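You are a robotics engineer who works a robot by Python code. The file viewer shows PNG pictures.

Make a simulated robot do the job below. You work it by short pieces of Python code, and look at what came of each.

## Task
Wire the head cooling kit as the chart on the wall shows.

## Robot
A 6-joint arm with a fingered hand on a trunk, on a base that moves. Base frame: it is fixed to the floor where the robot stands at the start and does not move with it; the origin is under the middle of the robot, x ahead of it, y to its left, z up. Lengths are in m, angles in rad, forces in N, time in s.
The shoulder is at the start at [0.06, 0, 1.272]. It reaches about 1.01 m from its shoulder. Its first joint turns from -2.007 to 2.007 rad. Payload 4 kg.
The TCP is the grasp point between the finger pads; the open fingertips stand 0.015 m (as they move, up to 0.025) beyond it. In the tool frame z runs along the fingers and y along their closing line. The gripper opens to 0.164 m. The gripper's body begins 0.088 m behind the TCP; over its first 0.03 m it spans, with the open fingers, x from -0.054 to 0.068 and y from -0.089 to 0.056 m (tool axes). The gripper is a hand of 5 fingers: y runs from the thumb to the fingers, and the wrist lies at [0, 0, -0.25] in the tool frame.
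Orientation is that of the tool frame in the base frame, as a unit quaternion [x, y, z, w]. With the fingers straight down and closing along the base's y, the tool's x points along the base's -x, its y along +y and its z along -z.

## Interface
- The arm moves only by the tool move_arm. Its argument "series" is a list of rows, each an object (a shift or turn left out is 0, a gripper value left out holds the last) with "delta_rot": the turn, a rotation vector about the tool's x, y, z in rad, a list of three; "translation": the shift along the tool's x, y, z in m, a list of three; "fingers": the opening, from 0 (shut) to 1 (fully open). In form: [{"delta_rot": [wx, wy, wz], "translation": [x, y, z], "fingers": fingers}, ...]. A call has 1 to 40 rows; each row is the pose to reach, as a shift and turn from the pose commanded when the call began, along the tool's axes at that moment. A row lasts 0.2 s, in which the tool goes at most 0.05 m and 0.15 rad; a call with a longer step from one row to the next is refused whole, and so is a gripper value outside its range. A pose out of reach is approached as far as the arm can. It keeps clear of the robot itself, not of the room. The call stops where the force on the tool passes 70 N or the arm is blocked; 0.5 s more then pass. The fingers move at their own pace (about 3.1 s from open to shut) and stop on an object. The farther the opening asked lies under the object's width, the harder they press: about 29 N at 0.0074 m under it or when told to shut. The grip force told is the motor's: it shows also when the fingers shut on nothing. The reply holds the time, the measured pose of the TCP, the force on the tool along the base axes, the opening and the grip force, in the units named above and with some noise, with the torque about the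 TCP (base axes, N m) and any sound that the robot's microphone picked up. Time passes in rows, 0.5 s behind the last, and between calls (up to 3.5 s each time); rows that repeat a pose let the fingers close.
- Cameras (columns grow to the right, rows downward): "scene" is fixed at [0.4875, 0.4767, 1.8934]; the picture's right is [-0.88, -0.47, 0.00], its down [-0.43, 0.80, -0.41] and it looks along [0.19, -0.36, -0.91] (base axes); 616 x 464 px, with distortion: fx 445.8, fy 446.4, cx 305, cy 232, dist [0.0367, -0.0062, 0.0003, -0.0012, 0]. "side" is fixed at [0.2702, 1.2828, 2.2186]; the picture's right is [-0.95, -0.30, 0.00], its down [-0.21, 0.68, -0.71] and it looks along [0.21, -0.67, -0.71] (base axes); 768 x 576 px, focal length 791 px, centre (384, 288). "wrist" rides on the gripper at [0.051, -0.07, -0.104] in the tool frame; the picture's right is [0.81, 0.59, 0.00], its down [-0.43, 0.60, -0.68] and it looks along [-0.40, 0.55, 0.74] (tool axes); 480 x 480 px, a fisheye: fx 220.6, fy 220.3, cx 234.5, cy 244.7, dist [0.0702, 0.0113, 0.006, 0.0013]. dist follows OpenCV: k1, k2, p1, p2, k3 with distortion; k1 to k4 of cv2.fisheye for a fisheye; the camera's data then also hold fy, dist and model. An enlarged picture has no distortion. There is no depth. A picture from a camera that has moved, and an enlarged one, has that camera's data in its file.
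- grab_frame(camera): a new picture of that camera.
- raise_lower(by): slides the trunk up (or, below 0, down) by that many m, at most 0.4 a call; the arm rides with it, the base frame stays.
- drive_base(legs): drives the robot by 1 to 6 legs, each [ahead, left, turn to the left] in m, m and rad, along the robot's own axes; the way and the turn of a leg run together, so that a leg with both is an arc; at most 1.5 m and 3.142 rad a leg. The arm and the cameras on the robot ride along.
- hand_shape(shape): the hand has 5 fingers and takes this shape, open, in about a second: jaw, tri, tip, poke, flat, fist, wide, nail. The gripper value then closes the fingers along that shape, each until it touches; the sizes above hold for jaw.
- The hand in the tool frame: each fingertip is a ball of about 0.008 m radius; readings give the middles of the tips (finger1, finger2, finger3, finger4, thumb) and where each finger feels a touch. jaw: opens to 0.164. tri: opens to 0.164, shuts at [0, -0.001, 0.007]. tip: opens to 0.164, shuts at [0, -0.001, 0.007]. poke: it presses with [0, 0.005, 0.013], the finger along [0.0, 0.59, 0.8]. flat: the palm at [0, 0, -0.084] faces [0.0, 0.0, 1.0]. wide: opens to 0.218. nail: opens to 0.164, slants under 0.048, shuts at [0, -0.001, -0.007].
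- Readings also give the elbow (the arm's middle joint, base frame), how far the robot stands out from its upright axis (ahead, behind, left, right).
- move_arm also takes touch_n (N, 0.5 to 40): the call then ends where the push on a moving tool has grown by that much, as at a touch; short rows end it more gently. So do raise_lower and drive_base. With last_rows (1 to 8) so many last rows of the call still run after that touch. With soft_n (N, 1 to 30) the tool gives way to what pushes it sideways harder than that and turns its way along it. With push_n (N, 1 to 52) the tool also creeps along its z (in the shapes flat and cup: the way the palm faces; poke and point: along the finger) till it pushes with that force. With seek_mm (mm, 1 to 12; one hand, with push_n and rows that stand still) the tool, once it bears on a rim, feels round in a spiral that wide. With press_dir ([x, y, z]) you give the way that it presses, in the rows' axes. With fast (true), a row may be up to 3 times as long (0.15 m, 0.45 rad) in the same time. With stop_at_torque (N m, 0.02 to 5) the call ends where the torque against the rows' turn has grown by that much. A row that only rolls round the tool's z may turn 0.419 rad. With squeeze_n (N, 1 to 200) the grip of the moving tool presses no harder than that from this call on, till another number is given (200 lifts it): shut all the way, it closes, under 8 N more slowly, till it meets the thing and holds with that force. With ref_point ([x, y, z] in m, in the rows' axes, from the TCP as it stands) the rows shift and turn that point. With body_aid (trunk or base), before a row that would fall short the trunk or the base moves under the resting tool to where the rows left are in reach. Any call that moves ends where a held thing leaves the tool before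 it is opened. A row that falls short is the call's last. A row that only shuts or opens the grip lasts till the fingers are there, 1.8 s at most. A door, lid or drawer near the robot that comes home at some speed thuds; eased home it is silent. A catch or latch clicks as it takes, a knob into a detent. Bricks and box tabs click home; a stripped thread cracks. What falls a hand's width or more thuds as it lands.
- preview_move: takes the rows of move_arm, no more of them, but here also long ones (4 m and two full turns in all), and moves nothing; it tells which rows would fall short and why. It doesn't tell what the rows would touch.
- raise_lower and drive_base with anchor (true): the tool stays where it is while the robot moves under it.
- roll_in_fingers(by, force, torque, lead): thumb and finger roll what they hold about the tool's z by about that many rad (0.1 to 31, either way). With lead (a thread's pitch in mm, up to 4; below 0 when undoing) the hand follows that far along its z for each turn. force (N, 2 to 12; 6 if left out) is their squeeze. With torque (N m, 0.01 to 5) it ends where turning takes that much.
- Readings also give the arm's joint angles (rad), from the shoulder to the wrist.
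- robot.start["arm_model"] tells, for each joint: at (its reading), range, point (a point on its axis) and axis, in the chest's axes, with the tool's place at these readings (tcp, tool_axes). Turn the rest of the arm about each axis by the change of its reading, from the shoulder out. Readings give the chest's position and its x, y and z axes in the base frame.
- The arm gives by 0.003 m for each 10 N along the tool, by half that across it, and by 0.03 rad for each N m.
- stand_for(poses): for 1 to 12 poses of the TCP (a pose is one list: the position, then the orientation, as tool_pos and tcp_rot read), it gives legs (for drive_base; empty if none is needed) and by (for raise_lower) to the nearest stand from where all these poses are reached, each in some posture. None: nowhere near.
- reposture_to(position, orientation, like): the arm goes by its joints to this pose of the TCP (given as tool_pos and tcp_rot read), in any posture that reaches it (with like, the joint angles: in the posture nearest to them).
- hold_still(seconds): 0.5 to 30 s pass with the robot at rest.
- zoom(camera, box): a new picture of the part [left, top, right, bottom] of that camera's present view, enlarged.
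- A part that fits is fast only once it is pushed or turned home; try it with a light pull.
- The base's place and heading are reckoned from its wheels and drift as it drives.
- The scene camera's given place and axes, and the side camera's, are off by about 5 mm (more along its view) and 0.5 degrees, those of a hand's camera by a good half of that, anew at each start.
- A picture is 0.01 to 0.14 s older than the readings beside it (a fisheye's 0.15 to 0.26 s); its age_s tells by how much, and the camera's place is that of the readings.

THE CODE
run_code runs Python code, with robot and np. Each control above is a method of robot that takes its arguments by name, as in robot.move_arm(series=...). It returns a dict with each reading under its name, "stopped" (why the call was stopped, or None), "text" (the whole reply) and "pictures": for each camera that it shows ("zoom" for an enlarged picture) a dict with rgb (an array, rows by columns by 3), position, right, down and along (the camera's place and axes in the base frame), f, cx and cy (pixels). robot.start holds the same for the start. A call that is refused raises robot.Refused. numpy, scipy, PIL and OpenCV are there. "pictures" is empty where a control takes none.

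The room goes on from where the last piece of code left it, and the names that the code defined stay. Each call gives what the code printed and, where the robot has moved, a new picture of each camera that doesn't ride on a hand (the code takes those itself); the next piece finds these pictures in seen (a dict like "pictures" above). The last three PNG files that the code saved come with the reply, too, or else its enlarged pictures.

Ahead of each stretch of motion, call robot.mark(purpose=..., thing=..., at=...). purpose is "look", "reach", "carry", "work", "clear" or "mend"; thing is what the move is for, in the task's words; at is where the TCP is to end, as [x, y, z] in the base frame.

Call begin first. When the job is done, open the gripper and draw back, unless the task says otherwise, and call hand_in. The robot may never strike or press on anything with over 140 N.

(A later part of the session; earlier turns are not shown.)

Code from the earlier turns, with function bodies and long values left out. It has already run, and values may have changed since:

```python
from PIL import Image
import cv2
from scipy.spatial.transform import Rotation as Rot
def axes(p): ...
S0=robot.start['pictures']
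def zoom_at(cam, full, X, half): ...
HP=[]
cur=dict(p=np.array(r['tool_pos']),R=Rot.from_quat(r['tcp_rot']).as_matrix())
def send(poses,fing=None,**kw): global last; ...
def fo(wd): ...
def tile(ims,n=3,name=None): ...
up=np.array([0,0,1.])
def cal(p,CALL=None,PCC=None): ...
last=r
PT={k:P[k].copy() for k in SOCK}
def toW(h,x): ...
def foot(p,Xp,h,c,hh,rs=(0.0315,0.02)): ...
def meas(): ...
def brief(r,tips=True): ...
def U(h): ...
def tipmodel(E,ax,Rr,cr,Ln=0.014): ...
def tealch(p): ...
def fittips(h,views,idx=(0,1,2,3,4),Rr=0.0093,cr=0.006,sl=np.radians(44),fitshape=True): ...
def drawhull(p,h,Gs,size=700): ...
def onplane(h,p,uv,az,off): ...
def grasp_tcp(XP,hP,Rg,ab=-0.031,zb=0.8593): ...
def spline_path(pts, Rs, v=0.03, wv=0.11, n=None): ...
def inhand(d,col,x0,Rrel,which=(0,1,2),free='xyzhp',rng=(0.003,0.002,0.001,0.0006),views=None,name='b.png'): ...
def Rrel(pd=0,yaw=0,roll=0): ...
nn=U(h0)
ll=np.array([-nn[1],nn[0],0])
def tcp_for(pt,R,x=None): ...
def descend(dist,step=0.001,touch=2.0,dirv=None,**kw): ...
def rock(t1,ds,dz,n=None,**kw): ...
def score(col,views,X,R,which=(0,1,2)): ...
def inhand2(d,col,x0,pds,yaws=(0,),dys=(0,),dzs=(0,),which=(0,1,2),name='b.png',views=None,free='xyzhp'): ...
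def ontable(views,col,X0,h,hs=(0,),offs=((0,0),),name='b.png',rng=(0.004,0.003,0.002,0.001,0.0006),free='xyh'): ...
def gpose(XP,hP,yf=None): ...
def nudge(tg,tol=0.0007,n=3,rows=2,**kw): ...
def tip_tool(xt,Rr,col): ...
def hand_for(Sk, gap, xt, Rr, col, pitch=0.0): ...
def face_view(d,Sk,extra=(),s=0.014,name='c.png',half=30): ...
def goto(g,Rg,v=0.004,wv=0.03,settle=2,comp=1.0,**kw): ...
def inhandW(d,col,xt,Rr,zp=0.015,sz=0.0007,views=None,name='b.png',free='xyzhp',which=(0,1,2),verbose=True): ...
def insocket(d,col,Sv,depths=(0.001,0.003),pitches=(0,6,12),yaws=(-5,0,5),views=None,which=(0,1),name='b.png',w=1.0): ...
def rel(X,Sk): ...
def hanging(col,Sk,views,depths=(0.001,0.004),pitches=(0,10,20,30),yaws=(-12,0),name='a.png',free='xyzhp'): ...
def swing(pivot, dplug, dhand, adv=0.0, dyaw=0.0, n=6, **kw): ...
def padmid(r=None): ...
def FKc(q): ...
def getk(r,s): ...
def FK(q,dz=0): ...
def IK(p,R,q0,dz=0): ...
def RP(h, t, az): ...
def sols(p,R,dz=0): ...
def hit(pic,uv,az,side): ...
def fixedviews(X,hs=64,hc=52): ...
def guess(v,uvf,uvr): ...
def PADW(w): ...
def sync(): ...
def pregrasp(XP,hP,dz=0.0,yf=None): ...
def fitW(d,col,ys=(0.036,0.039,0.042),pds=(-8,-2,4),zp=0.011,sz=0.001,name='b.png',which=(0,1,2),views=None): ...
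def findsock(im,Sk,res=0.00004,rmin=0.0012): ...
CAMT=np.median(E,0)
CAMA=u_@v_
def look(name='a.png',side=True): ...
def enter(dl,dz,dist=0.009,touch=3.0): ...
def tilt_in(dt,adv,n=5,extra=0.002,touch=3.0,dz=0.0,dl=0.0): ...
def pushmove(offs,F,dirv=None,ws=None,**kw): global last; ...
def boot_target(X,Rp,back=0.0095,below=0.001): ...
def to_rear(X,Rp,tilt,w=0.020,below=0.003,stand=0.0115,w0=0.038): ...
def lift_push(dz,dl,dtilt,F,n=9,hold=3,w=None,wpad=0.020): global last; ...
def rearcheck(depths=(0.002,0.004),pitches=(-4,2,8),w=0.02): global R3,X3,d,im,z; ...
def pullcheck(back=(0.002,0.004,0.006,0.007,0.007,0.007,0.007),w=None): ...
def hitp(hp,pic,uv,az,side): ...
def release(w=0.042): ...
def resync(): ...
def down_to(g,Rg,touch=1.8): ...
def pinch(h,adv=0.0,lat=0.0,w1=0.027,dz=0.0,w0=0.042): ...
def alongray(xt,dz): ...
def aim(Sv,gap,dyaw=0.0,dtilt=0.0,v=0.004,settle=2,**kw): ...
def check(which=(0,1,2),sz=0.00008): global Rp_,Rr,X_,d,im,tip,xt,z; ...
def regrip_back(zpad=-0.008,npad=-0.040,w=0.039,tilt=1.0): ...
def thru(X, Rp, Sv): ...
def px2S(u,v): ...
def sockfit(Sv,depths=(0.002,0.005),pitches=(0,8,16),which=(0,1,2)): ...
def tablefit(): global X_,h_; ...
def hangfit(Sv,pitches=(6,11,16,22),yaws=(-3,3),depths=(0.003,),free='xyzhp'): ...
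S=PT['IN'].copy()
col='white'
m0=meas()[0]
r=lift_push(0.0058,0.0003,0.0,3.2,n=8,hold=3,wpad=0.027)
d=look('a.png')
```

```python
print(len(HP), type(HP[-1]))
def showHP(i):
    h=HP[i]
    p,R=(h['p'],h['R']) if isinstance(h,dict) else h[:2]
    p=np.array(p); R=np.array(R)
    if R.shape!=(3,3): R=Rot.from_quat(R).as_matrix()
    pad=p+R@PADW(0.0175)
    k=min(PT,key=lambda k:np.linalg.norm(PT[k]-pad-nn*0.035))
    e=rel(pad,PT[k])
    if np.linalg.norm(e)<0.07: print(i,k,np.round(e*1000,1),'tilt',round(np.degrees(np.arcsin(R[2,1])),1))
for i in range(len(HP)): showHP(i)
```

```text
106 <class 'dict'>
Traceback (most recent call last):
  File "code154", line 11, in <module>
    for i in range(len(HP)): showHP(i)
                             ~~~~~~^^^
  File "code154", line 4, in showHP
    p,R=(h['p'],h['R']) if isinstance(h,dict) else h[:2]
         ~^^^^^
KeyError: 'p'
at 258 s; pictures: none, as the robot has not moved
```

```python
print({k:(type(v).__name__, getattr(v,'shape',None)) for k,v in HP[-1].items()})
def poseof(q):
    if 'position' in q:
        A=axes(q); u_,_,v_=np.linalg.svd(A); R=(u_@v_).T@CAMA
        return np.array(q['position'])-R@CAMT,R
    return None
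try:
    for i,h in enumerate(HP):
        o=poseof(h)
        if o is None: print(h); break
        p,R=o; pad=p+R@PADW(0.0175)
        k=min(PT,key=lambda k:np.linalg.norm(PT[k]-pad-nn*0.035)); e=rel(pad,PT[k])
        if np.linalg.norm(e)<0.06: print(i,k,np.round(e*1000,1),'tilt',round(np.degrees(np.arcsin(R[2,1])),1))
except Exception as e: print(e)
```

```text
{'rd': ('dict', None), 'w': ('dict', None), 'side': ('dict', None), 'scene': ('dict', None), 'rd0': ('dict', None), 'zt': ('dict', None), 'zs': ('dict', None)}
{'rd': {'p': array([0.55  , 0.0342, 1.2249]), 'R': array([[-1.   ,  0.004, -0.002],
       [ 0.004,  1.   , -0.002],
       [ 0.002, -0.002, -1.   ]]), 'tips': array([[ 0.1143, -0.0371, -0.0115],
       [ 0.0533,  0.0731,  0.0075],
       [-0.0533,  0.0732,  0.0063],
       [-0.113 , -0.0369, -0.0122],
       [ 0.0007, -0.0898,  0.0066]]), 'q': array([ 0.387,  0.122,  0.   ,  1.901, -0.002,  1.119, -1.958]), 'base': array([ 0.0614,  0.2077, -0.003 ])}, 'w': {'position': array([ 0.4982, -0.0372,  1.3293]), 'right': array([-0.8071,  0.5905,  0.0013]), 'down': array([0.436 , 0.5944, 0.6757]), 'along': array([ 0.3982,  0.546 , -0.7371]), 'f': 220.6, 'cx': 234.5, 'cy': 244.7, 'fy': 220.3, 'dist': array([0.0702, 0.0113, 0.006 , 0.0013]), 'model': 'fisheye', 'age_s': 0.194, 'rgb': array([[[0, 0, 0],
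        [0, 1, 1],
        [0, 0, 0],
        ...,
        [1, 2, 1],
        [1, 1, 0],
        [0, 1, 0]],

       [[0, 0, 0],
        [0, 0, 0],
        [0, 1, 1],
        ...,
        [1, 1, 1],
        [0, 0, 0],
        [1, 1, 0]],

       [[0, 0, 0],
        [0, 0, 0],
        [0, 0, 0],
        ...,
        [0, 0, 0],
        [0, 0, 0],
        [1, 0, 1]],

       ...,

       [[0, 0, 0],
        [0, 0, 0],
        [0, 1, 1],
        ...,
        [0, 0, 0],
        [0, 0, 0],
        [0, 0, 0]],

       [[1, 1, 0],
        [1, 1, 1],
        [0, 0, 0],
        ...,
        [0, 0, 0],
        [0, 0, 0],
        [0, 0, 0]],

       [[0, 0, 0],
        [1, 0, 0],
        [2, 1, 0],
        ...,
        [0, 0, 0],
        [0, 0, 0],
        [0, 1, 0]]], shape=(480, 480, 3), dtype=uint8)}, 'side': {'position': array([0.2702, 1.2828, 2.2186]), 'right': array([-0.9537, -0.3006,  0.    ]), 'down': array([-0.2129,  0.6753, -0.7061]), 'along': array([ 0.2123, -0.6735, -0.7081]), 'f': 3617.3, 'cx': 132.6, 'cy': 832.0, 'age_s': 0.087, 'rgb': array([[[108, 113, 114],
        [108, 113, 113],
        [106, 111, 112],
        ...,
        [ 79,  84,  86],
        [ 79,  84,  86],
        [ 78,  84,  87]],

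       [[107, 113, 113],
        [107, 113, 112],
        [106, 112, 111],
        ...,
        [ 78,  84,  86],
        [ 78,  84,  86],
        [ 78,  84,  86]],

       [[109, 114, 114],
        [107, 112, 112],
        [107, 112, 111],
        ...,
        [ 79,  85,  86],
        [ 79,  85,  87],
        [ 79,  86,  88]],

       ...,

       [[ 79,  72,  61],
        [ 90,  84,  76],
        [182, 175, 172],
        ...,
        [ 80,  85,  86],
        [ 82,  86,  88],
        [ 81,  85,  88]],

       [[ 82,  74,  63],
        [129, 123, 117],
        [176, 170, 167],
        ...,
        [ 80,  84,  87],
        [ 81,  84,  87],
        [ 81,  84,  86]],

       [[ 77,  70,  60],
        [143, 138, 133],
        [165, 160, 157],
        ...,
        [ 79,  83,  87],
        [ 81,  85,  88],
        [ 80,  84,  86]]], shape=(576, 768, 3), dtype=uint8)}, 'scene': {'position': array([0.4875, 0.4767, 1.8934]), 'right': array([-0.8832, -0.4691,  0.    ]), 'down': array([-0.4275,  0.8049, -0.4115]), 'along': array([ 0.193 , -0.3634, -0.9114]), 'f': 1371.3, 'cx': 26.5, 'cy': 468.1, 'age_s': 0.101, 'rgb': array([[[ 91, 101, 101],
        [ 91, 102, 101],
        [ 92, 101, 100],
        ...,
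        [ 72, 152, 156],
        [ 73, 154, 157],
        [ 74, 154, 159]],

       [[ 93, 102, 103],
        [ 93, 102, 102],
        [ 93, 102, 102],
        ...,
        [ 71, 152, 155],
        [ 72, 153, 156],
        [ 72, 153, 157]],

       [[ 93, 103, 103],
        [ 94, 102, 103],
        [ 95, 103, 104],
        ...,
        [ 72, 151, 154],
        [ 71, 151, 154],
        [ 71, 152, 154]],

       ...,

       [[169, 143, 105],
        [172, 146, 108],
        [173, 147, 109],
        ...,
        [ 80,  60,  43],
        [ 82,  62,  45],
        [ 83,  62,  45]],

       [[167, 141, 103],
        [173, 146, 108],
        [172, 145, 108],
        ...,
        [ 81,  62,  45],
        [ 79,  60,  43],
        [ 80,  61,  44]],

       [[171, 144, 106],
        [172, 146, 107],
        [171, 144, 107],
        ...,
        [ 84,  64,  47],
        [ 81,  63,  46],
        [ 78,  61,  44]]], shape=(462, 616, 3), dtype=uint8)}}
at 258 s; pictures: none, as the robot has not moved
```

```python
for i,h in enumerate(HP):
    p,R=h['rd']['p'],h['rd']['R']; t=h['rd']['tips']; pad=p+R@((t[1]+t[2])/2)
    k=min(PT,key=lambda k:np.linalg.norm(PT[k]-pad-nn*0.035)); e=rel(pad,PT[k])
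    if np.linalg.norm(e)<0.06: print(i,k,np.round(e*1000,1),'tilt',round(np.degrees(np.arcsin(R[2,1])),1),'half gap',round((t[1][0]-t[2][0])*500,1))
```

```text
5 rRtail [  1.4 -21.9   6.4] tilt -0.1 half gap 18.6
6 rRtail [ -0.8 -16.9   5.2] tilt 0.1 half gap 14.8
7 rRtail [-1.5 -5.   8.9] tilt 0.1 half gap 12.4
8 rRtail [ -1.6 -20.7   5.7] tilt 0.1 half gap 18.0
9 rRtail [ 2.1 -3.   6.7] tilt -2.9 half gap 14.8
10 rRtail [5.8 6.7 5.4] tilt -2.6 half gap 6.6
11 rRtail [ 3.8  8.3 22.8] tilt -2.9 half gap 4.6
12 rRtail [ 1.5 -9.8 25.9] tilt -2.9 half gap 18.2
13 rRtail [ -1.3 -13.6   6.9] tilt -2.8 half gap 17.2
14 rRtail [ -0.4 -15.    5.8] tilt -2.7 half gap 16.3
15 rRtail [-3.3 -8.5  5.4] tilt -2.7 half gap 13.7
17 fan [10.8 -0.6 44.7] tilt 11.9 half gap 12.8
18 fan [ 8.8 -1.3 46.2] tilt 28.1 half gap 12.2
19 fan [13.  -2.1 45.1] tilt 28.3 half gap 13.6
20 rRtail [-15.7  -7.   10.6] tilt -6.0 half gap 19.2
21 rRtail [-24.    0.4   8.9] tilt 0.2 half gap 17.0
22 rRtail [-28.9   1.9   8.8] tilt 0.2 half gap 14.0
23 fan [-45.2  -1.6   8.6] tilt 0.9 half gap 12.8
24 fan [-37.1   0.6   7.3] tilt 0.1 half gap 12.6
25 fan [-30.9  -2.9  11.1] tilt -0.0 half gap 12.8
26 rRtail [-8.1  0.3 15.5] tilt -6.8 half gap 18.1
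27 fan [-34.8   2.1 -16.2] tilt 14.7 half gap 18.1
28 fan [-34.2   0.3 -14.2] tilt 14.6 half gap 12.8
29 fan [-37.3  -1.5   1.2] tilt -2.0 half gap 12.6
30 fan [-30.3  -0.3   2.7] tilt -2.3 half gap 13.8
31 fan [-32.1  -0.7   8.8] tilt 10.1 half gap 18.5
32 fan [-47.4   0.6   2.1] tilt 10.1 half gap 9.0
33 fan [-42.3   0.6   1.9] tilt 9.3 half gap 9.0
34 fan [-39.8   1.    1.5] tilt 9.1 half gap 8.7
35 fan [-46.1   0.7   0.7] tilt 10.0 half gap 14.8
36 fan [-46.1   0.7   0.7] tilt 10.0 half gap 14.8
37 fan [-46.1   0.7   0.7] tilt 10.0 half gap 14.8
38 fan [-37.9  -0.4  -5. ] tilt 9.9 half gap 12.2
39 fan [-38.2  -1.1   2. ] tilt 9.7 half gap 12.2
40 fan [-25.1  -1.8   2.2] tilt 9.6 half gap 12.0
41 fan [-43.2   0.7   2.1] tilt 9.9 half gap 10.5
42 fan [-32.9   1.4  -0.3] tilt 9.4 half gap 10.4
43 fan [-38.8   0.1   4.5] tilt 10.0 half gap 7.5
44 fan [-37.   -1.2   1.7] tilt 9.8 half gap 10.0
49 bLtail [-56.8 -12.1   6.3] tilt -4.8 half gap 18.3
53 5V [-44.1   0.3   1.7] tilt -2.3 half gap 13.3
54 5V [-33.1   1.5   2.1] tilt -2.2 half gap 13.0
55 5V [-32.3   1.1   3.7] tilt -2.2 half gap 13.0
56 5V [-30.5  -0.6   3. ] tilt -2.2 half gap 11.8
57 5V [-30.2   0.9   1.4] tilt 3.0 half gap 12.6
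58 5V [-33.9  -1.5  -9.4] tilt 9.9 half gap 16.6
59 5V [-39.8  -0.2  -9.5] tilt 9.8 half gap 11.6
60 5V [-40.2   0.7   4.6] tilt 9.6 half gap 10.8
61 5V [-28.9   1.    8.4] tilt 9.8 half gap 10.1
62 5V [-35.1  -0.4 -10.7] tilt 4.9 half gap 15.8
63 5V [-36.5   0.  -17.3] tilt 0.5 half gap 10.9
64 5V [-37.9   0.7   1.4] tilt 7.1 half gap 11.0
65 5V [-38.4   1.    2.8] tilt 6.9 half gap 8.8
66 5V [-28.5  -0.4  -0.8] tilt 6.6 half gap 13.0
67 5V [-25.6   1.5  -0.3] tilt 6.9 half gap 12.2
68 bRtail [ -4.6 -13.9  25.6] tilt -4.3 half gap 16.9
69 bRtail [  0.5 -12.7   3.1] tilt -4.3 half gap 16.9
70 bRtail [ 0.  -6.4  3. ] tilt -4.4 half gap 11.9
71 bRtail [  1.6 -18.4   5. ] tilt -4.4 half gap 17.0
72 bRtail [  1.6 -13.9   5.9] tilt -4.4 half gap 14.6
73 eye [-41.5   1.1  -0.3] tilt -0.8 half gap 13.2
74 eye [-36.3   1.7   0.7] tilt -0.9 half gap 12.6
75 eye [-30.4  -0.9   2.5] tilt -0.8 half gap 13.2
76 eye [-29.6  -0.9  -0.8] tilt 2.0 half gap 12.8
77 eye [-40.8  -1.2  -3.3] tilt 1.5 half gap 14.7
78 eye [-48.    0.6  -8.8] tilt 2.0 half gap 9.6
79 eye [-45.9  -0.2   3.4] tilt 6.7 half gap 8.6
80 eye [-34.1   0.9   4.8] tilt 10.6 half gap 8.5
81 eye [-35.7   1.4   4.1] tilt 10.9 half gap 8.5
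82 bLtail [ -1.3 -14.2  24. ] tilt -4.7 half gap 17.2
83 bLtail [  0.3 -10.4   5.5] tilt -4.5 half gap 17.2
84 bLtail [  0.7 -16.3   6.1] tilt -4.4 half gap 13.5
85 EYES [-39.4  -1.1  -0.1] tilt -2.4 half gap 12.8
86 EYES [-32.5   0.7   2.5] tilt -2.4 half gap 12.8
87 EYES [-39.8  -1.5 -12.1] tilt 1.8 half gap 15.2
88 EYES [-44.8  -0.1 -10.9] tilt 2.1 half gap 10.0
89 EYES [-43.2  -1.2   0. ] tilt 9.0 half gap 9.7
90 EYES [-33.2  -0.4  -2.3] tilt 8.7 half gap 9.7
91 EYES [-33.2  -0.4  -2.3] tilt 8.7 half gap 9.7
92 EYES [-37.5  -1.9   2. ] tilt 9.1 half gap 8.8
93 EYES [-39.7   0.2   2.2] tilt 9.2 half gap 9.2
94 wRtail [  5.5 -10.7  20.3] tilt -4.9 half gap 17.4
95 wRtail [  1.3 -13.2   4.8] tilt -4.8 half gap 17.7
96 wRtail [  1.3 -13.2   4.8] tilt -4.8 half gap 17.7
97 wRtail [  1.3 -13.2   4.8] tilt -4.8 half gap 17.7
98 wRtail [  1.3 -13.2   4.8] tilt -4.8 half gap 17.7
99 wRtail [ 0.2 -9.1  4.5] tilt -4.8 half gap 14.0
100 IN [-36.   -1.4  -4. ] tilt 3.9 half gap 12.8
101 IN [-32.7  -0.2  -2.9] tilt 6.9 half gap 12.8
102 IN [-30.7   0.8   0.1] tilt 6.7 half gap 12.8
103 IN [-29.4   2.8   0.1] tilt 6.9 half gap 12.2
104 IN [-28.9   0.7  -1.6] tilt 8.7 half gap 12.6
105 IN [-27.5   0.6   5.3] tilt 9.2 half gap 12.7
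at 258 s; pictures: none, as the robot has not moved
```

```python
robot.mark(purpose='work',thing='white plug into controller IN slot (firmer pinch)',at=[float(v) for v in meas()[0]+nn*0.002])
p0=cur['p'].copy(); R0=cur['R'].copy(); m0=meas()[0]; pad=R0@PADW(0.027); ps=[]
for s,adv in ((0.2,0),(0.55,0),(0.85,0.0002),(1,0.0008),(1,0.0020),(1,0.0022),(1,0.0022),(1,0.0022)):
    Q=Rot.from_rotvec(-ll*np.radians(5)*s).as_matrix()
    ps.append((p0+pad-Q@pad+nn*adv-ll*0.0009*s,Q@R0))
r=send(ps,fing=[fo(w) for w in (0.027,0.027,0.027,0.027,0.0235,0.0235,0.0235,0.0235)],squeeze_n=25); brief(r); print(rel(meas()[0],m0))
d=look('a.png'); z,im=face_view(d,S)
xt,Rr,X,Rp=fitW(d,col,ys=(0.034,0.036),pds=(0,4,8,12),zp=0.0115,sz=0.0002,which=(0,2))
```

```text
t 260.4 stop None p [0.75, 0.2915, 0.9031] h -10.6 tilt 14.13 roll -0.23 F [-3.5, 0.8, 0.6] T [-0.02, -0.02, 0.04] w 0.0234 ff 7.9
  tips [[0.0078, -0.0026, 0.0005], [0.0117, 0.0094, 0.0044], [-0.0114, 0.0091, 0.0044], [-0.0077, -0.0033, 0.0005], [-0.0001, -0.0162, 0.0051]]
   mean force: [-3.04, 0.48, 0.32]
[ 0.0028 -0.0021 -0.0015]
 score 12.8 in tool [-0.0018  0.0378  0.0183] yaw -1.9 pitch down 18.9 | world hpr [-12.5  -4.8  -1. ] tip [ 0.0032 -0.003  -0.0012]
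 score 12.9 in tool [-0.0018  0.0379  0.0184] yaw -2.0 pitch down 19.1 | world hpr [-12.6  -4.9  -1. ] tip [ 0.0033 -0.0031 -0.0013]
 score 13.1 in tool [-0.002   0.0382  0.0188] yaw -2.6 pitch down 19.8 | world hpr [-13.2  -5.7  -0.6] tip [ 0.0038 -0.0034 -0.0017]
at 260 s; pictures: scene, side, a.png, c.png, b.png
```

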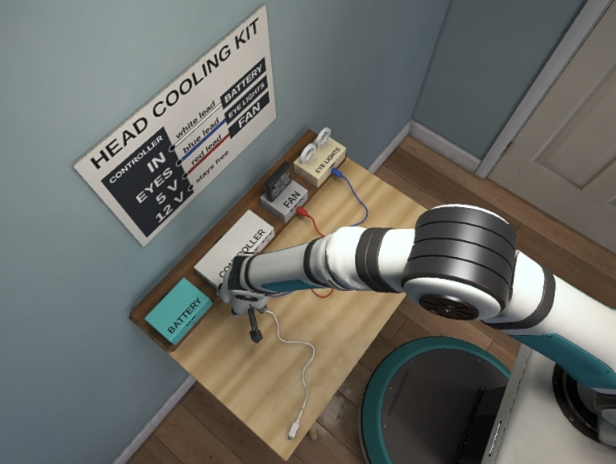

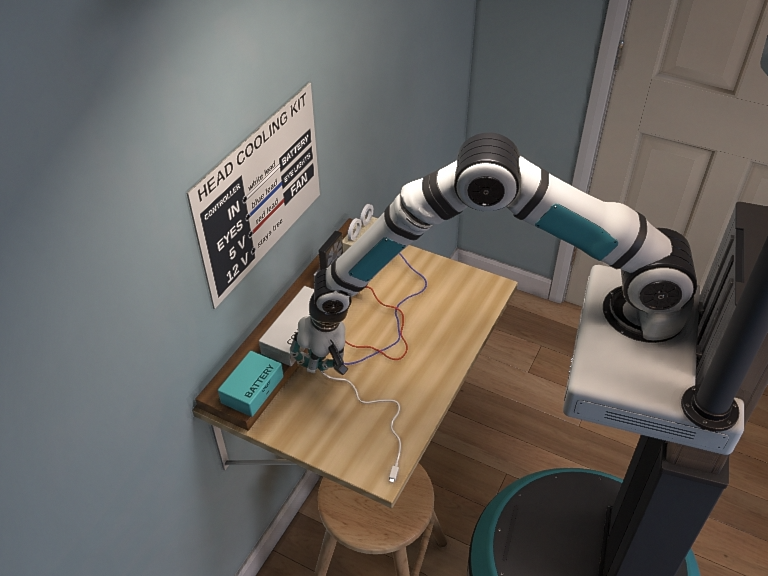

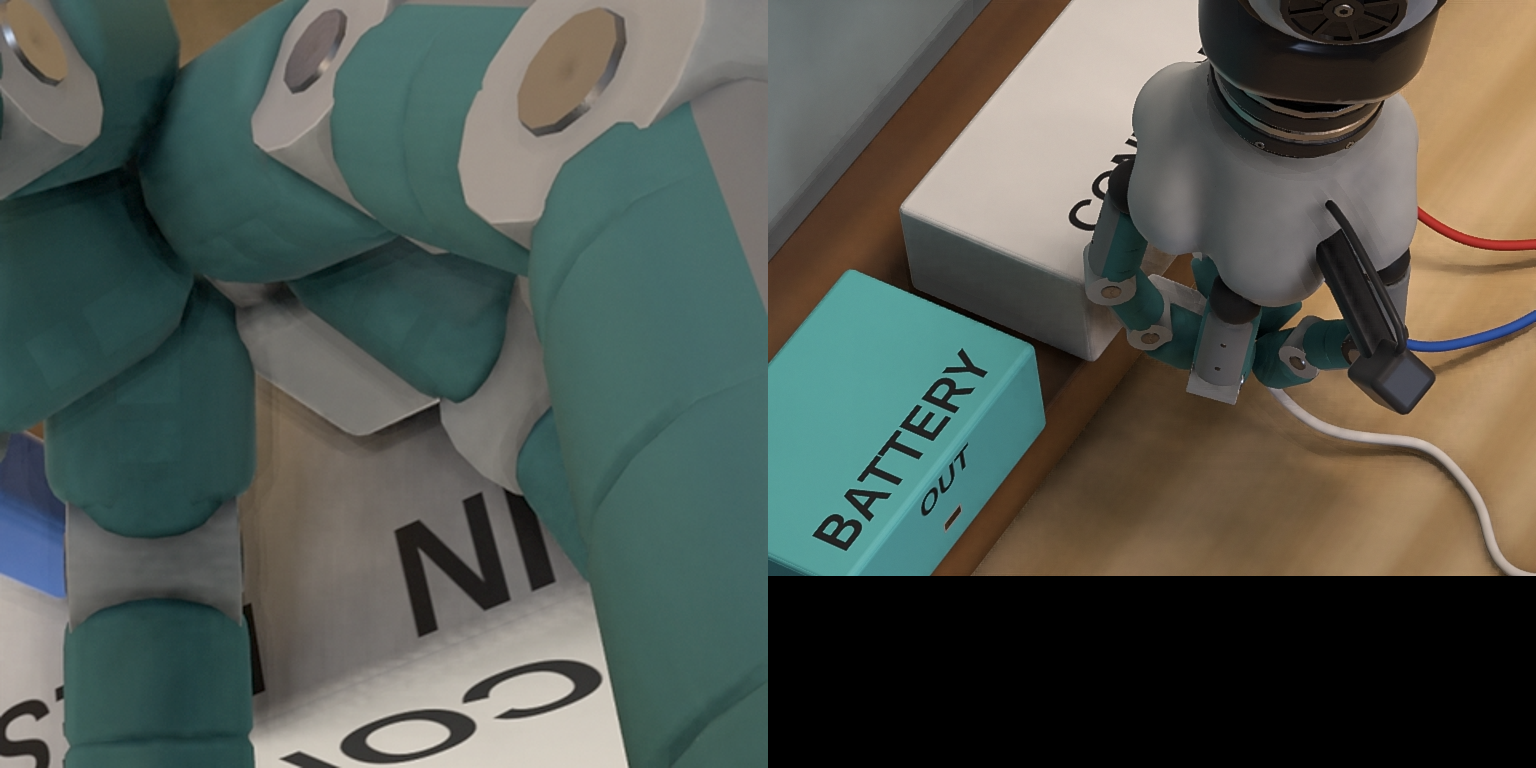

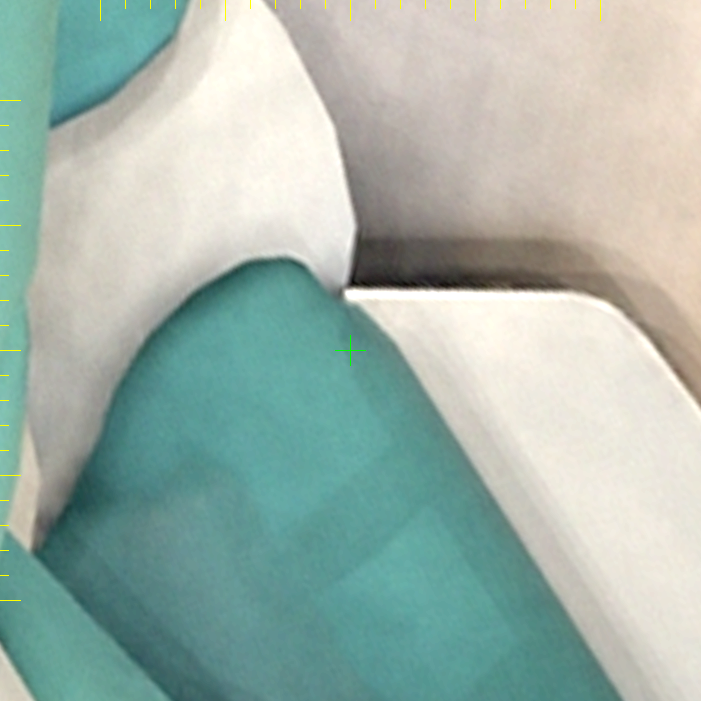

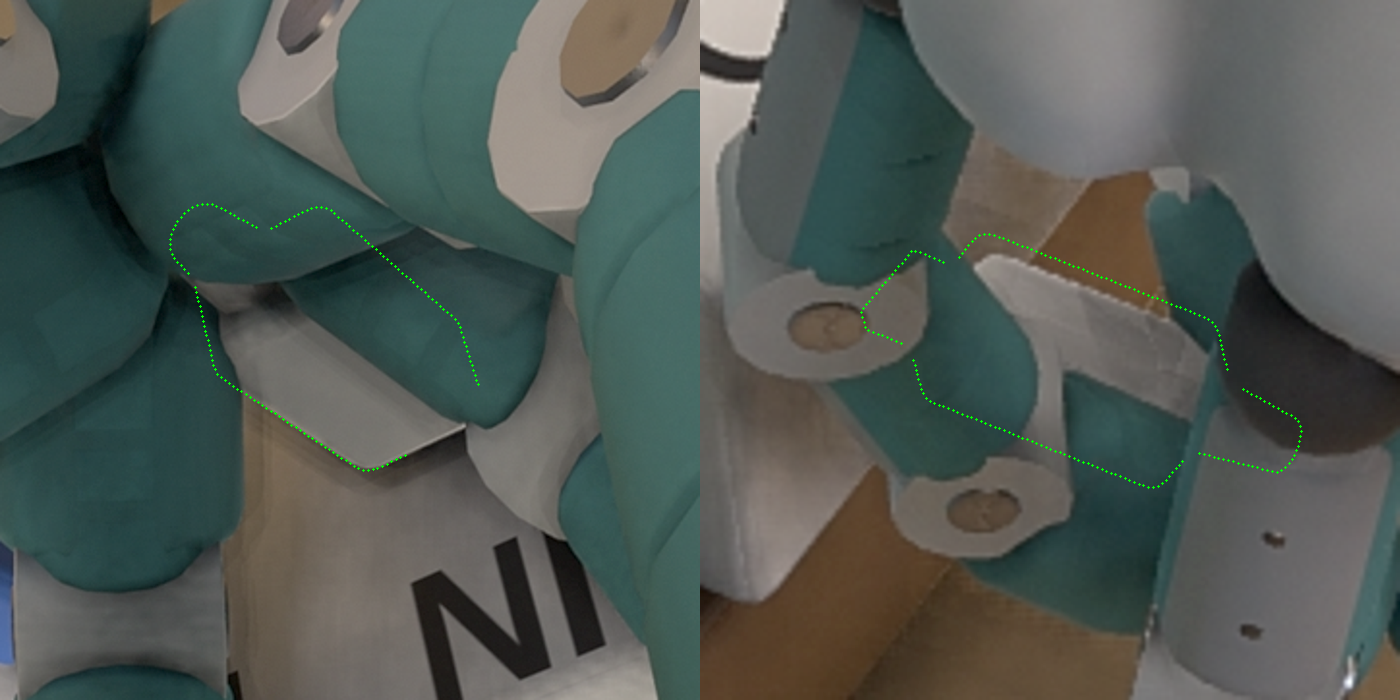

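```python
print(last['text'])
zs=zoom_at('side',S0['side'],S-nn*0.02,26); zc=zoom_at('scene',S0['scene'],S-nn*0.02,40)
tile([zs['rgb'],zc['rgb']],2,'a.png')
zz=zoom_at('wrist',d['w'],toW(d,[0,0.024,0.012]),30)
big=np.array(Image.fromarray(zz['rgb']).resize((900,900),Image.BICUBIC)); big=(255*(big/255.)**0.6).astype(np.uint8); Image.fromarray(big).save('b.png')
print('pads',rel(padmid(),S))
```

```text
time_s: 260.4
tool_pos: [0.75, 0.2915, 0.9031]
tcp_rot: [0.764, 0.634, 0.077, 0.096]
force: [-3.5, 0.8, 0.6]
mean force: [-3.04, 0.48, 0.32]
torque: [-0.02, -0.02, 0.04]
width: 0.0234
finger_force: 7.9
shape: jaw
fingertips: [[0.0078, -0.0026, 0.0005], [0.0117, 0.0094, 0.0044], [-0.0114, 0.0091, 0.0044], [-0.0077, -0.0033, 0.0005], [-0.0001, -0.0162, 0.0051]]
joint angles: [-0.169, 0.929, 0.0, 1.588, -0.229, 0.403, 0.553]
elbow: [0.4228, 0.2602, 1.4493]
joints allow a turn about the tool's z of: [2.443, -3.491]
trunk travel left (down, up): [-0.8, 0.19]
robot x, y, heading: [0.0614, 0.2078, -0.003]
stands out: [0.736, 0.331, 0.308, 0.308]
chest position: [0.0638, 0.2091, 1.2711]
chest axes: [[1.0, -0.0025, -0.0016], [0.0024, 1.0, -0.0013], [0.0016, 0.0013, 1.0]]
pads [-0.0338  0.      0.0055]
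at 260 s; pictures: a.png, b.png
```

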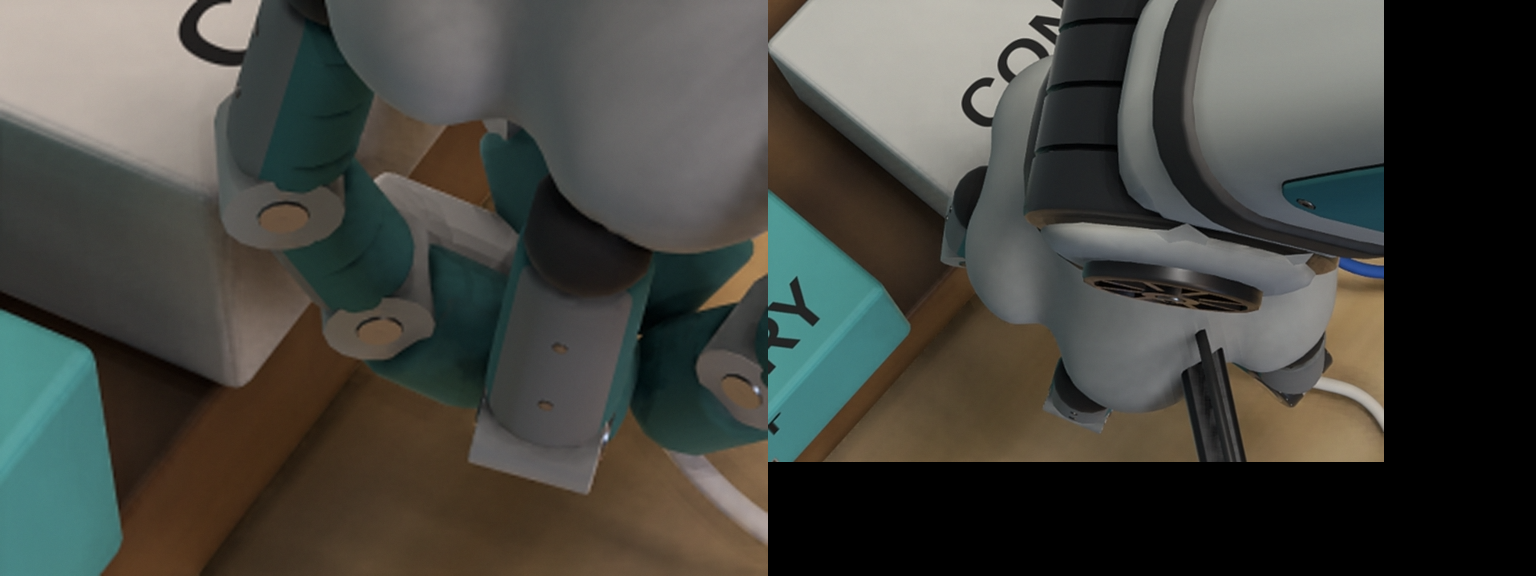

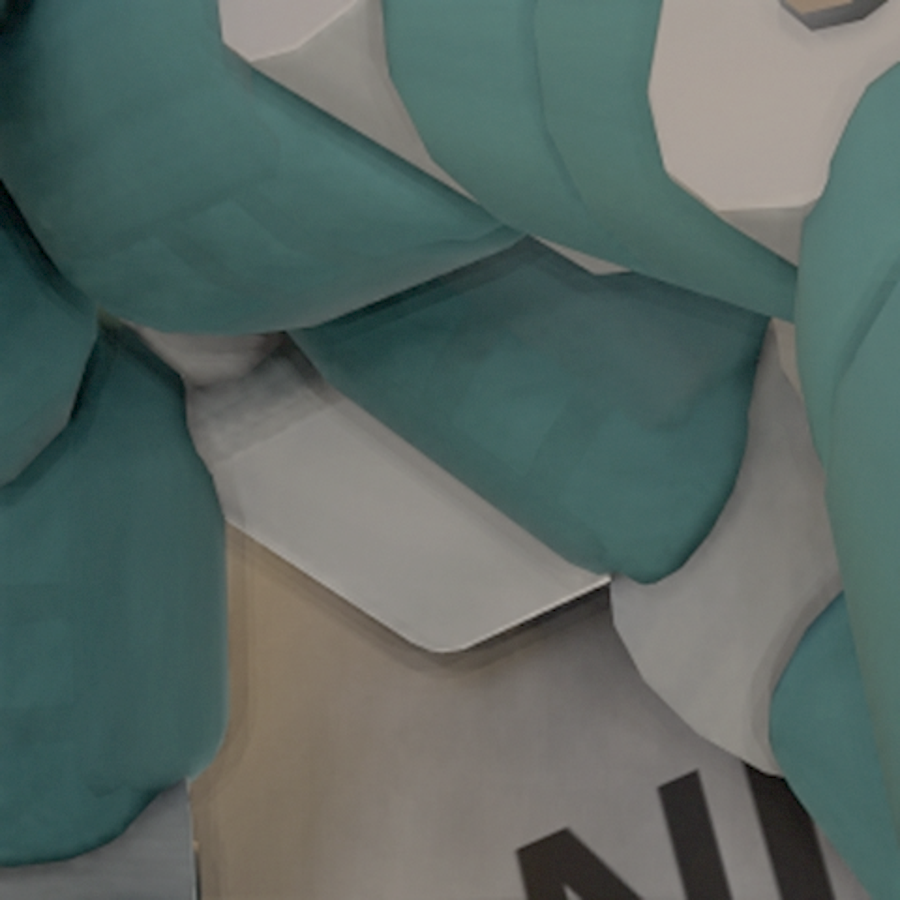

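```python
def edgeline(v,a,b,half=6):
    g=cv2.GaussianBlur(v['rgb'].astype(np.float32),(0,0),1.0); a=np.array(a,float); b=np.array(b,float)
    t=(b-a)/np.linalg.norm(b-a); n_=np.array([-t[1],t[0]]); pts=[]
    from scipy.ndimage import map_coordinates
    for s in np.linspace(0,1,25):
        c=a+(b-a)*s; o=np.arange(-half,half+0.01,0.25); P=c+o[:,None]*n_
        pr=np.stack([map_coordinates(g[:,:,k],[P[:,1],P[:,0]],order=1) for k in range(3)],1)
        gr=np.linalg.norm(np.gradient(pr,axis=0),axis=1); w=np.maximum(gr-0.6*gr.max(),0)
        pts.append(c+n_*(o@w/w.sum()))
    pts=np.array(pts); m=pts.mean(0); u_,s_,vt=np.linalg.svd(pts-m); print('rms',s_[1]/5)
    return m-vt[0]*50,m+vt[0]*50
def rayof(v,uv):
    q=cal(v); return np.array(q['along'])+np.array(q['right'])*(uv[0]-q['cx'])/q['f']+np.array(q['down'])*(uv[1]-q['cy'])/q['f']
def edgedir(v1,e1,v2,e2):
    n1=np.cross(*[rayof(v1,p) for p in edgeline(v1,*e1)]); n2=np.cross(*[rayof(v2,p) for p in edgeline(v2,*e2)])
    a=np.cross(n1,n2); a/=np.linalg.norm(a); a*=np.sign(a@nn)
    print('yaw',np.degrees(np.arctan2(a@ll,a@nn)),'pitch up',np.degrees(np.arcsin(a[2])),'planes',np.degrees(np.arccos(abs(n1@n2)/np.linalg.norm(n1)/np.linalg.norm(n2)))); return a
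zz['pose']=d['w']['pose']; k=zz['rgb'].shape[0]/900
a_=edgedir(zs,((402,175),(490,209)),zz,((240*k,527*k),(410*k,641*k)))
```

```text
rms 0.18356395000065445
rms 0.03987589286892656
yaw -7.5836673519748565 pitch up -11.814199826036681 planes 2.465092594104392
at 260 s; pictures: none, as the robot has not moved
```

```python
def pitch_of(v,e,yaw=0):
    n1=np.cross(*[rayof(v,p) for p in edgeline(v,*e)]); f=nn*np.cos(yaw)+ll*np.sin(yaw)
    return np.degrees(np.arctan(-(n1@f)/n1[2]))
for yw in (-1,0,1):
    print(yw,pitch_of(zs,((402,175),(490,209)),np.radians(yw)),pitch_of(zz,((240*k,527*k),(410*k,641*k)),np.radians(yw)))
n1=np.cross(*[rayof(zz,p) for p in edgeline(zz,(470*k,646*k),(600*k,585*k),half=3)])
a=np.cross(n1,up); a/=np.linalg.norm(a); a*=np.sign(a@ll); print('yaw from the front edge',-np.degrees(np.arcsin(a@nn)))
```

```text
rms 0.18356395000065445
rms 0.03987589286892656
-1 -2.5319199617158175 -3.3338076062833557
rms 0.18356395000065445
rms 0.03987589286892656
0 -1.0919007726956358 -2.0166601248938174
rms 0.18356395000065445
rms 0.03987589286892656
1 0.3498316917199394 -0.6967627209454422
rms 0.04112959118569337
yaw from the front edge -0.9600556845236141
at 260 s; pictures: none, as the robot has not moved
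```

```python
robot.mark(purpose='work',thing='white plug into controller IN slot (press home)',at=[float(v) for v in meas()[0]+nn*0.005])
m0=meas()[0]
r=lift_push(-0.0017,0.0,np.radians(3),9.0,n=5,hold=4,wpad=0.007); brief(r); print(rel(meas()[0],m0),'pads',rel(padmid(),S))
d=look('a.png'); z,im=face_view(d,S)
```

```text
t 261.5 stop stopped in row 3: the held thing left the tool; the commanded pose is now the measured one p [0.7486, 0.2921, 0.902] h -10.83 tilt 15.76 roll 0.1 F [-1.9, -0.5, -0.7] T [0.01, 0.07, 0.0] w 0.0233 ff 0.2
  tips [[0.0185, -0.0056, 0.007], [0.0135, 0.0177, 0.0071], [-0.0134, 0.0178, 0.0065], [-0.0179, -0.006, 0.0065], [-0.0001, -0.0195, 0.0077]]
   touch: [-, [0.0066, 0.0195, 0.0068], [-0.0071, 0.0182, 0.0069], -, -]
   stopped in row 3: the held thing left the tool; the commanded pose is now the measured one
[-0.0015  0.0003 -0.0011] pads [-0.0264  0.0002  0.0046]
at 262 s; pictures: scene, side, a.png, c.png
```

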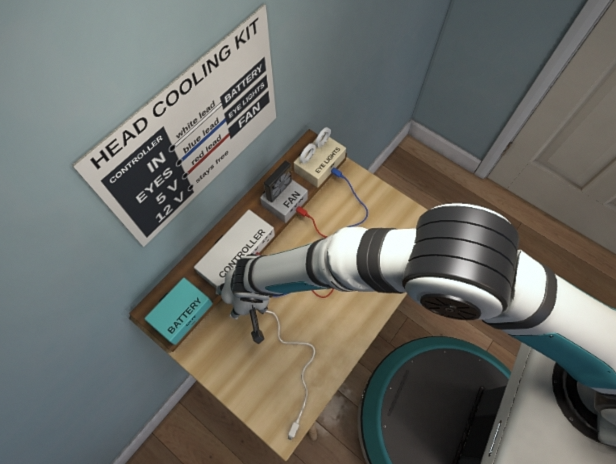

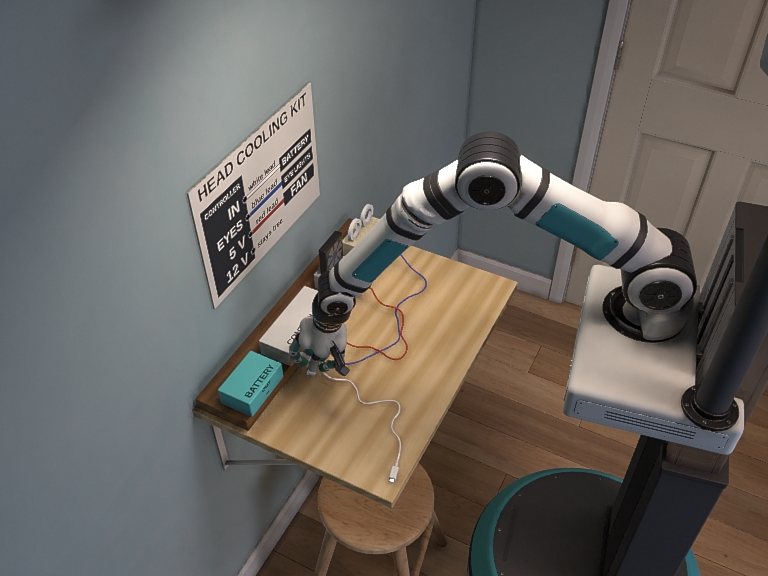

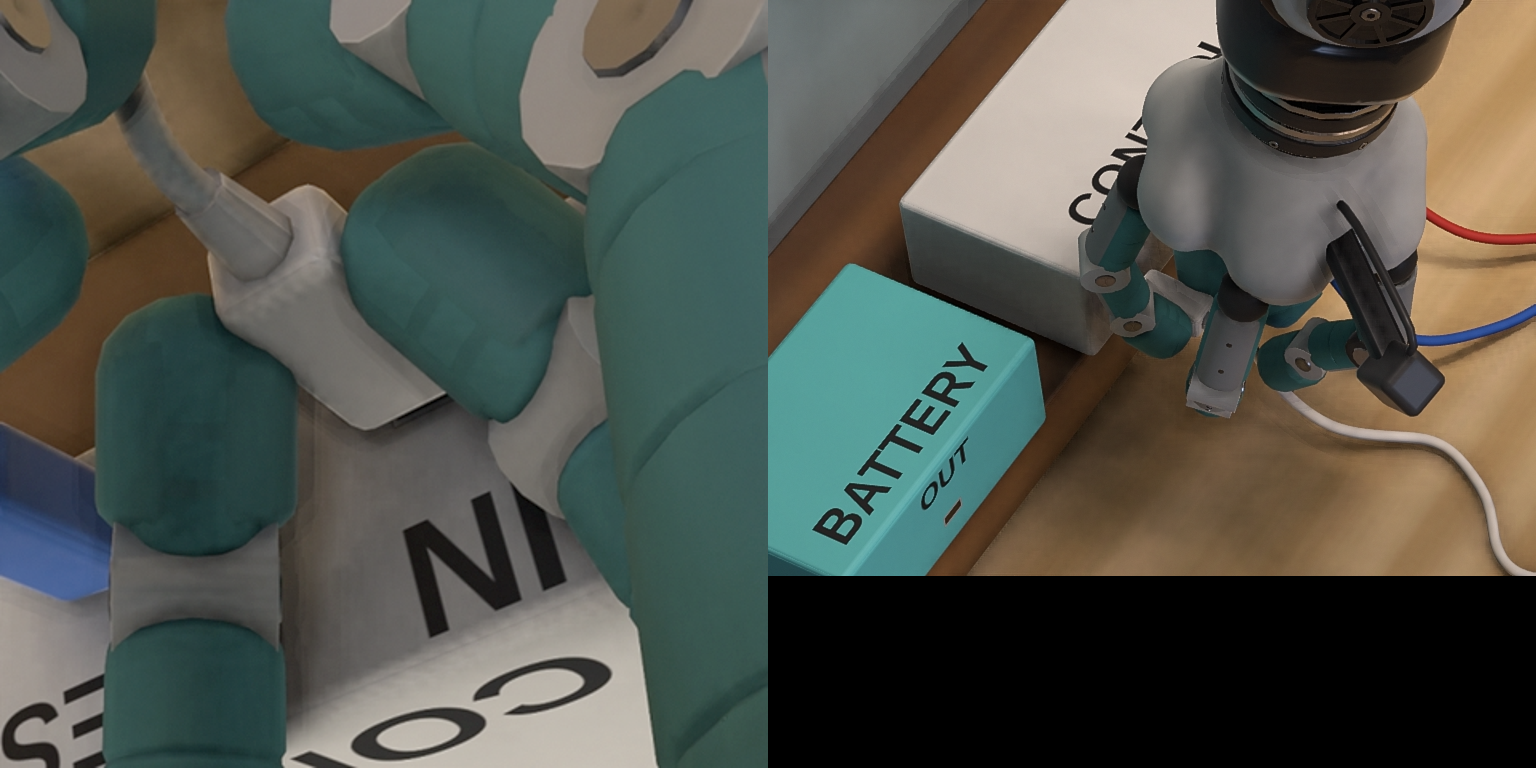

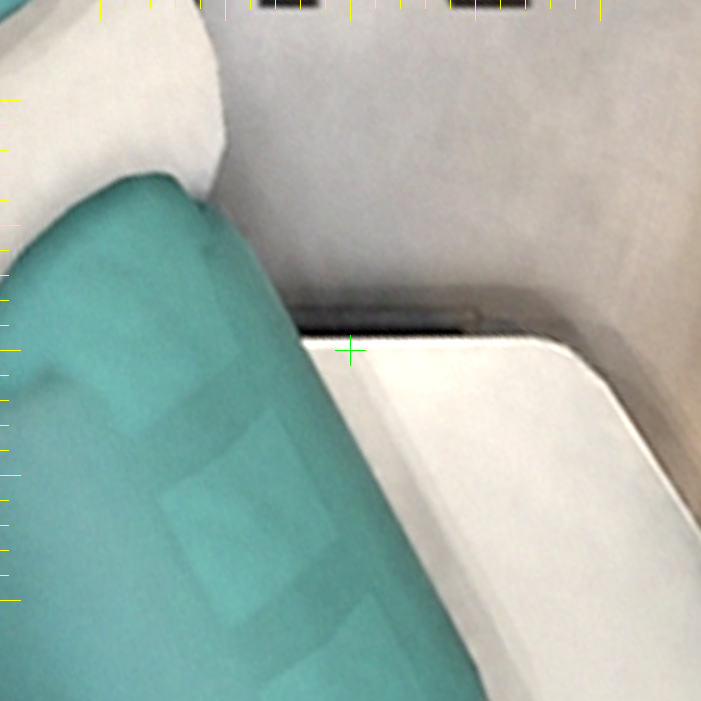

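```python
def wide(d,pt=(0,0.024,0.012),half=30,name='a.png',gam=0.6):
    zz=zoom_at('wrist',d['w'],toW(d,list(pt)),half); zz['pose']=d['w']['pose']
    big=np.array(Image.fromarray(zz['rgb']).resize((900,900),Image.BICUBIC)); big=(255*(big/255.)**gam).astype(np.uint8); Image.fromarray(big).save(name); return zz
zz=wide(d)
for zp in (0.0105,0.012):
    xt,Rr,X,Rp=fitW(d,col,ys=(0.034,0.036),pds=(8,12,16),zp=zp,sz=0.0002,which=(0,2))
print('pads',rel(d['rd']['p']+d['rd']['R']@np.array([0,0.0177,0.0068]),S))
```

```text
score 18.7 in tool [0.0015 0.0337 0.0139] yaw 0.3 pitch down 12.2 | world hpr [-10.5   3.6   0.2] tip [-0.0033  0.002   0.0024]
 score 18.7 in tool [0.0015 0.0337 0.0139] yaw 0.3 pitch down 12.2 | world hpr [-10.5   3.5   0.2] tip [-0.0034  0.0019  0.0024]
 score 18.7 in tool [0.0015 0.0337 0.0139] yaw 0.3 pitch down 12.2 | world hpr [-10.5   3.5   0.2] tip [-0.0034  0.002   0.0024]
 score 18.7 in tool [0.0007 0.0349 0.0153] yaw 0.3 pitch down 10.9 | world hpr [-10.5   4.8   0.1] tip [-0.0018  0.0011  0.0015]
 score 18.7 in tool [0.0007 0.0349 0.0152] yaw 0.4 pitch down 10.9 | world hpr [-10.4   4.8   0.2] tip [-0.0018  0.0012  0.0016]
 score 18.7 in tool [0.0007 0.0349 0.0153] yaw 0.3 pitch down 10.9 | world hpr [-10.5   4.8   0.1] tip [-0.0018  0.0012  0.0016]
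pads [-0.0273  0.0006  0.0045]
at 262 s; pictures: a.png, b.png
```

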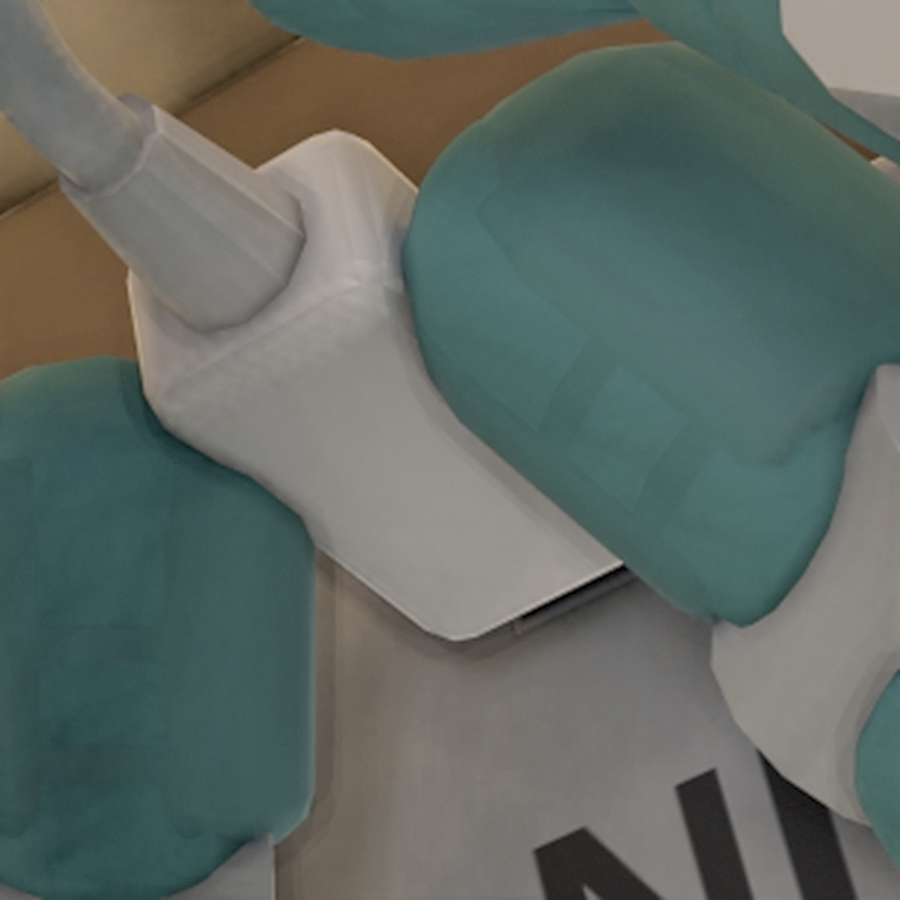

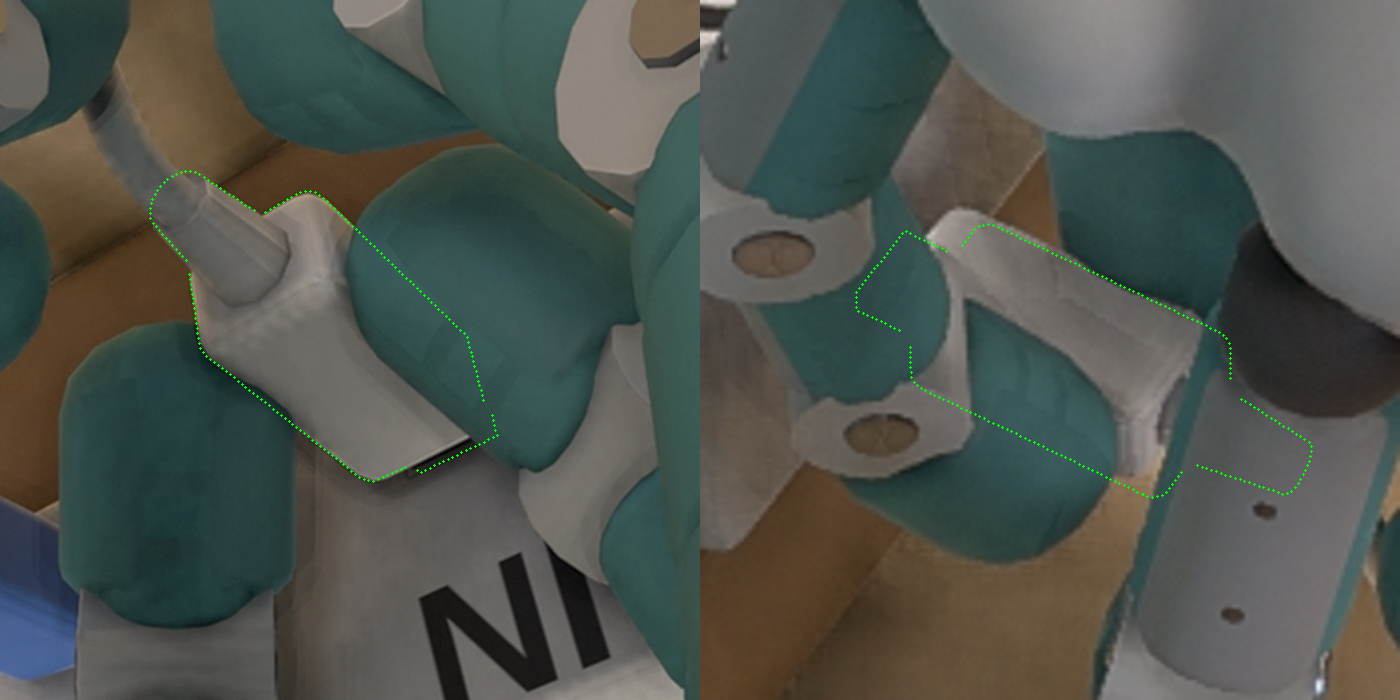

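```python
robot.mark(purpose='work',thing='white plug into controller IN slot (firm grip)',at=[float(v) for v in meas()[0]+nn*0.001])
p0=cur['p'].copy(); R0=cur['R'].copy(); m0=meas()[0]
ps=[(p0+nn*a,R0) for a in (0.0006,0.0012,0.0012,0.0012,0.0012)]
r=send(ps,fing=[0,0,0,0,0],squeeze_n=22); brief(r); print(rel(meas()[0],m0),'pads',rel(padmid(),S))
d=look('a.png'); z,im=face_view(d,S); zz=wide(d,name='b.png')
```

```text
t 263.4 stop None p [0.7485, 0.2915, 0.9027] h -10.8 tilt 15.34 roll -0.02 F [-8.6, 1.1, -0.5] T [0.03, 0.09, -0.03] w 0.0114 ff 21.7
  tips [[0.0073, -0.0007, 0.0065], [0.0111, 0.0075, 0.0024], [-0.0109, 0.0088, 0.0034], [-0.0081, -0.0005, 0.0073], [0.0002, -0.0091, 0.0041]]
   mean force: [-6.05, 1.67, -0.58]
[ 0.     -0.0006  0.0007] pads [-0.0367 -0.0003  0.0064]
at 263 s; pictures: scene, side, a.png, c.png, b.png
```

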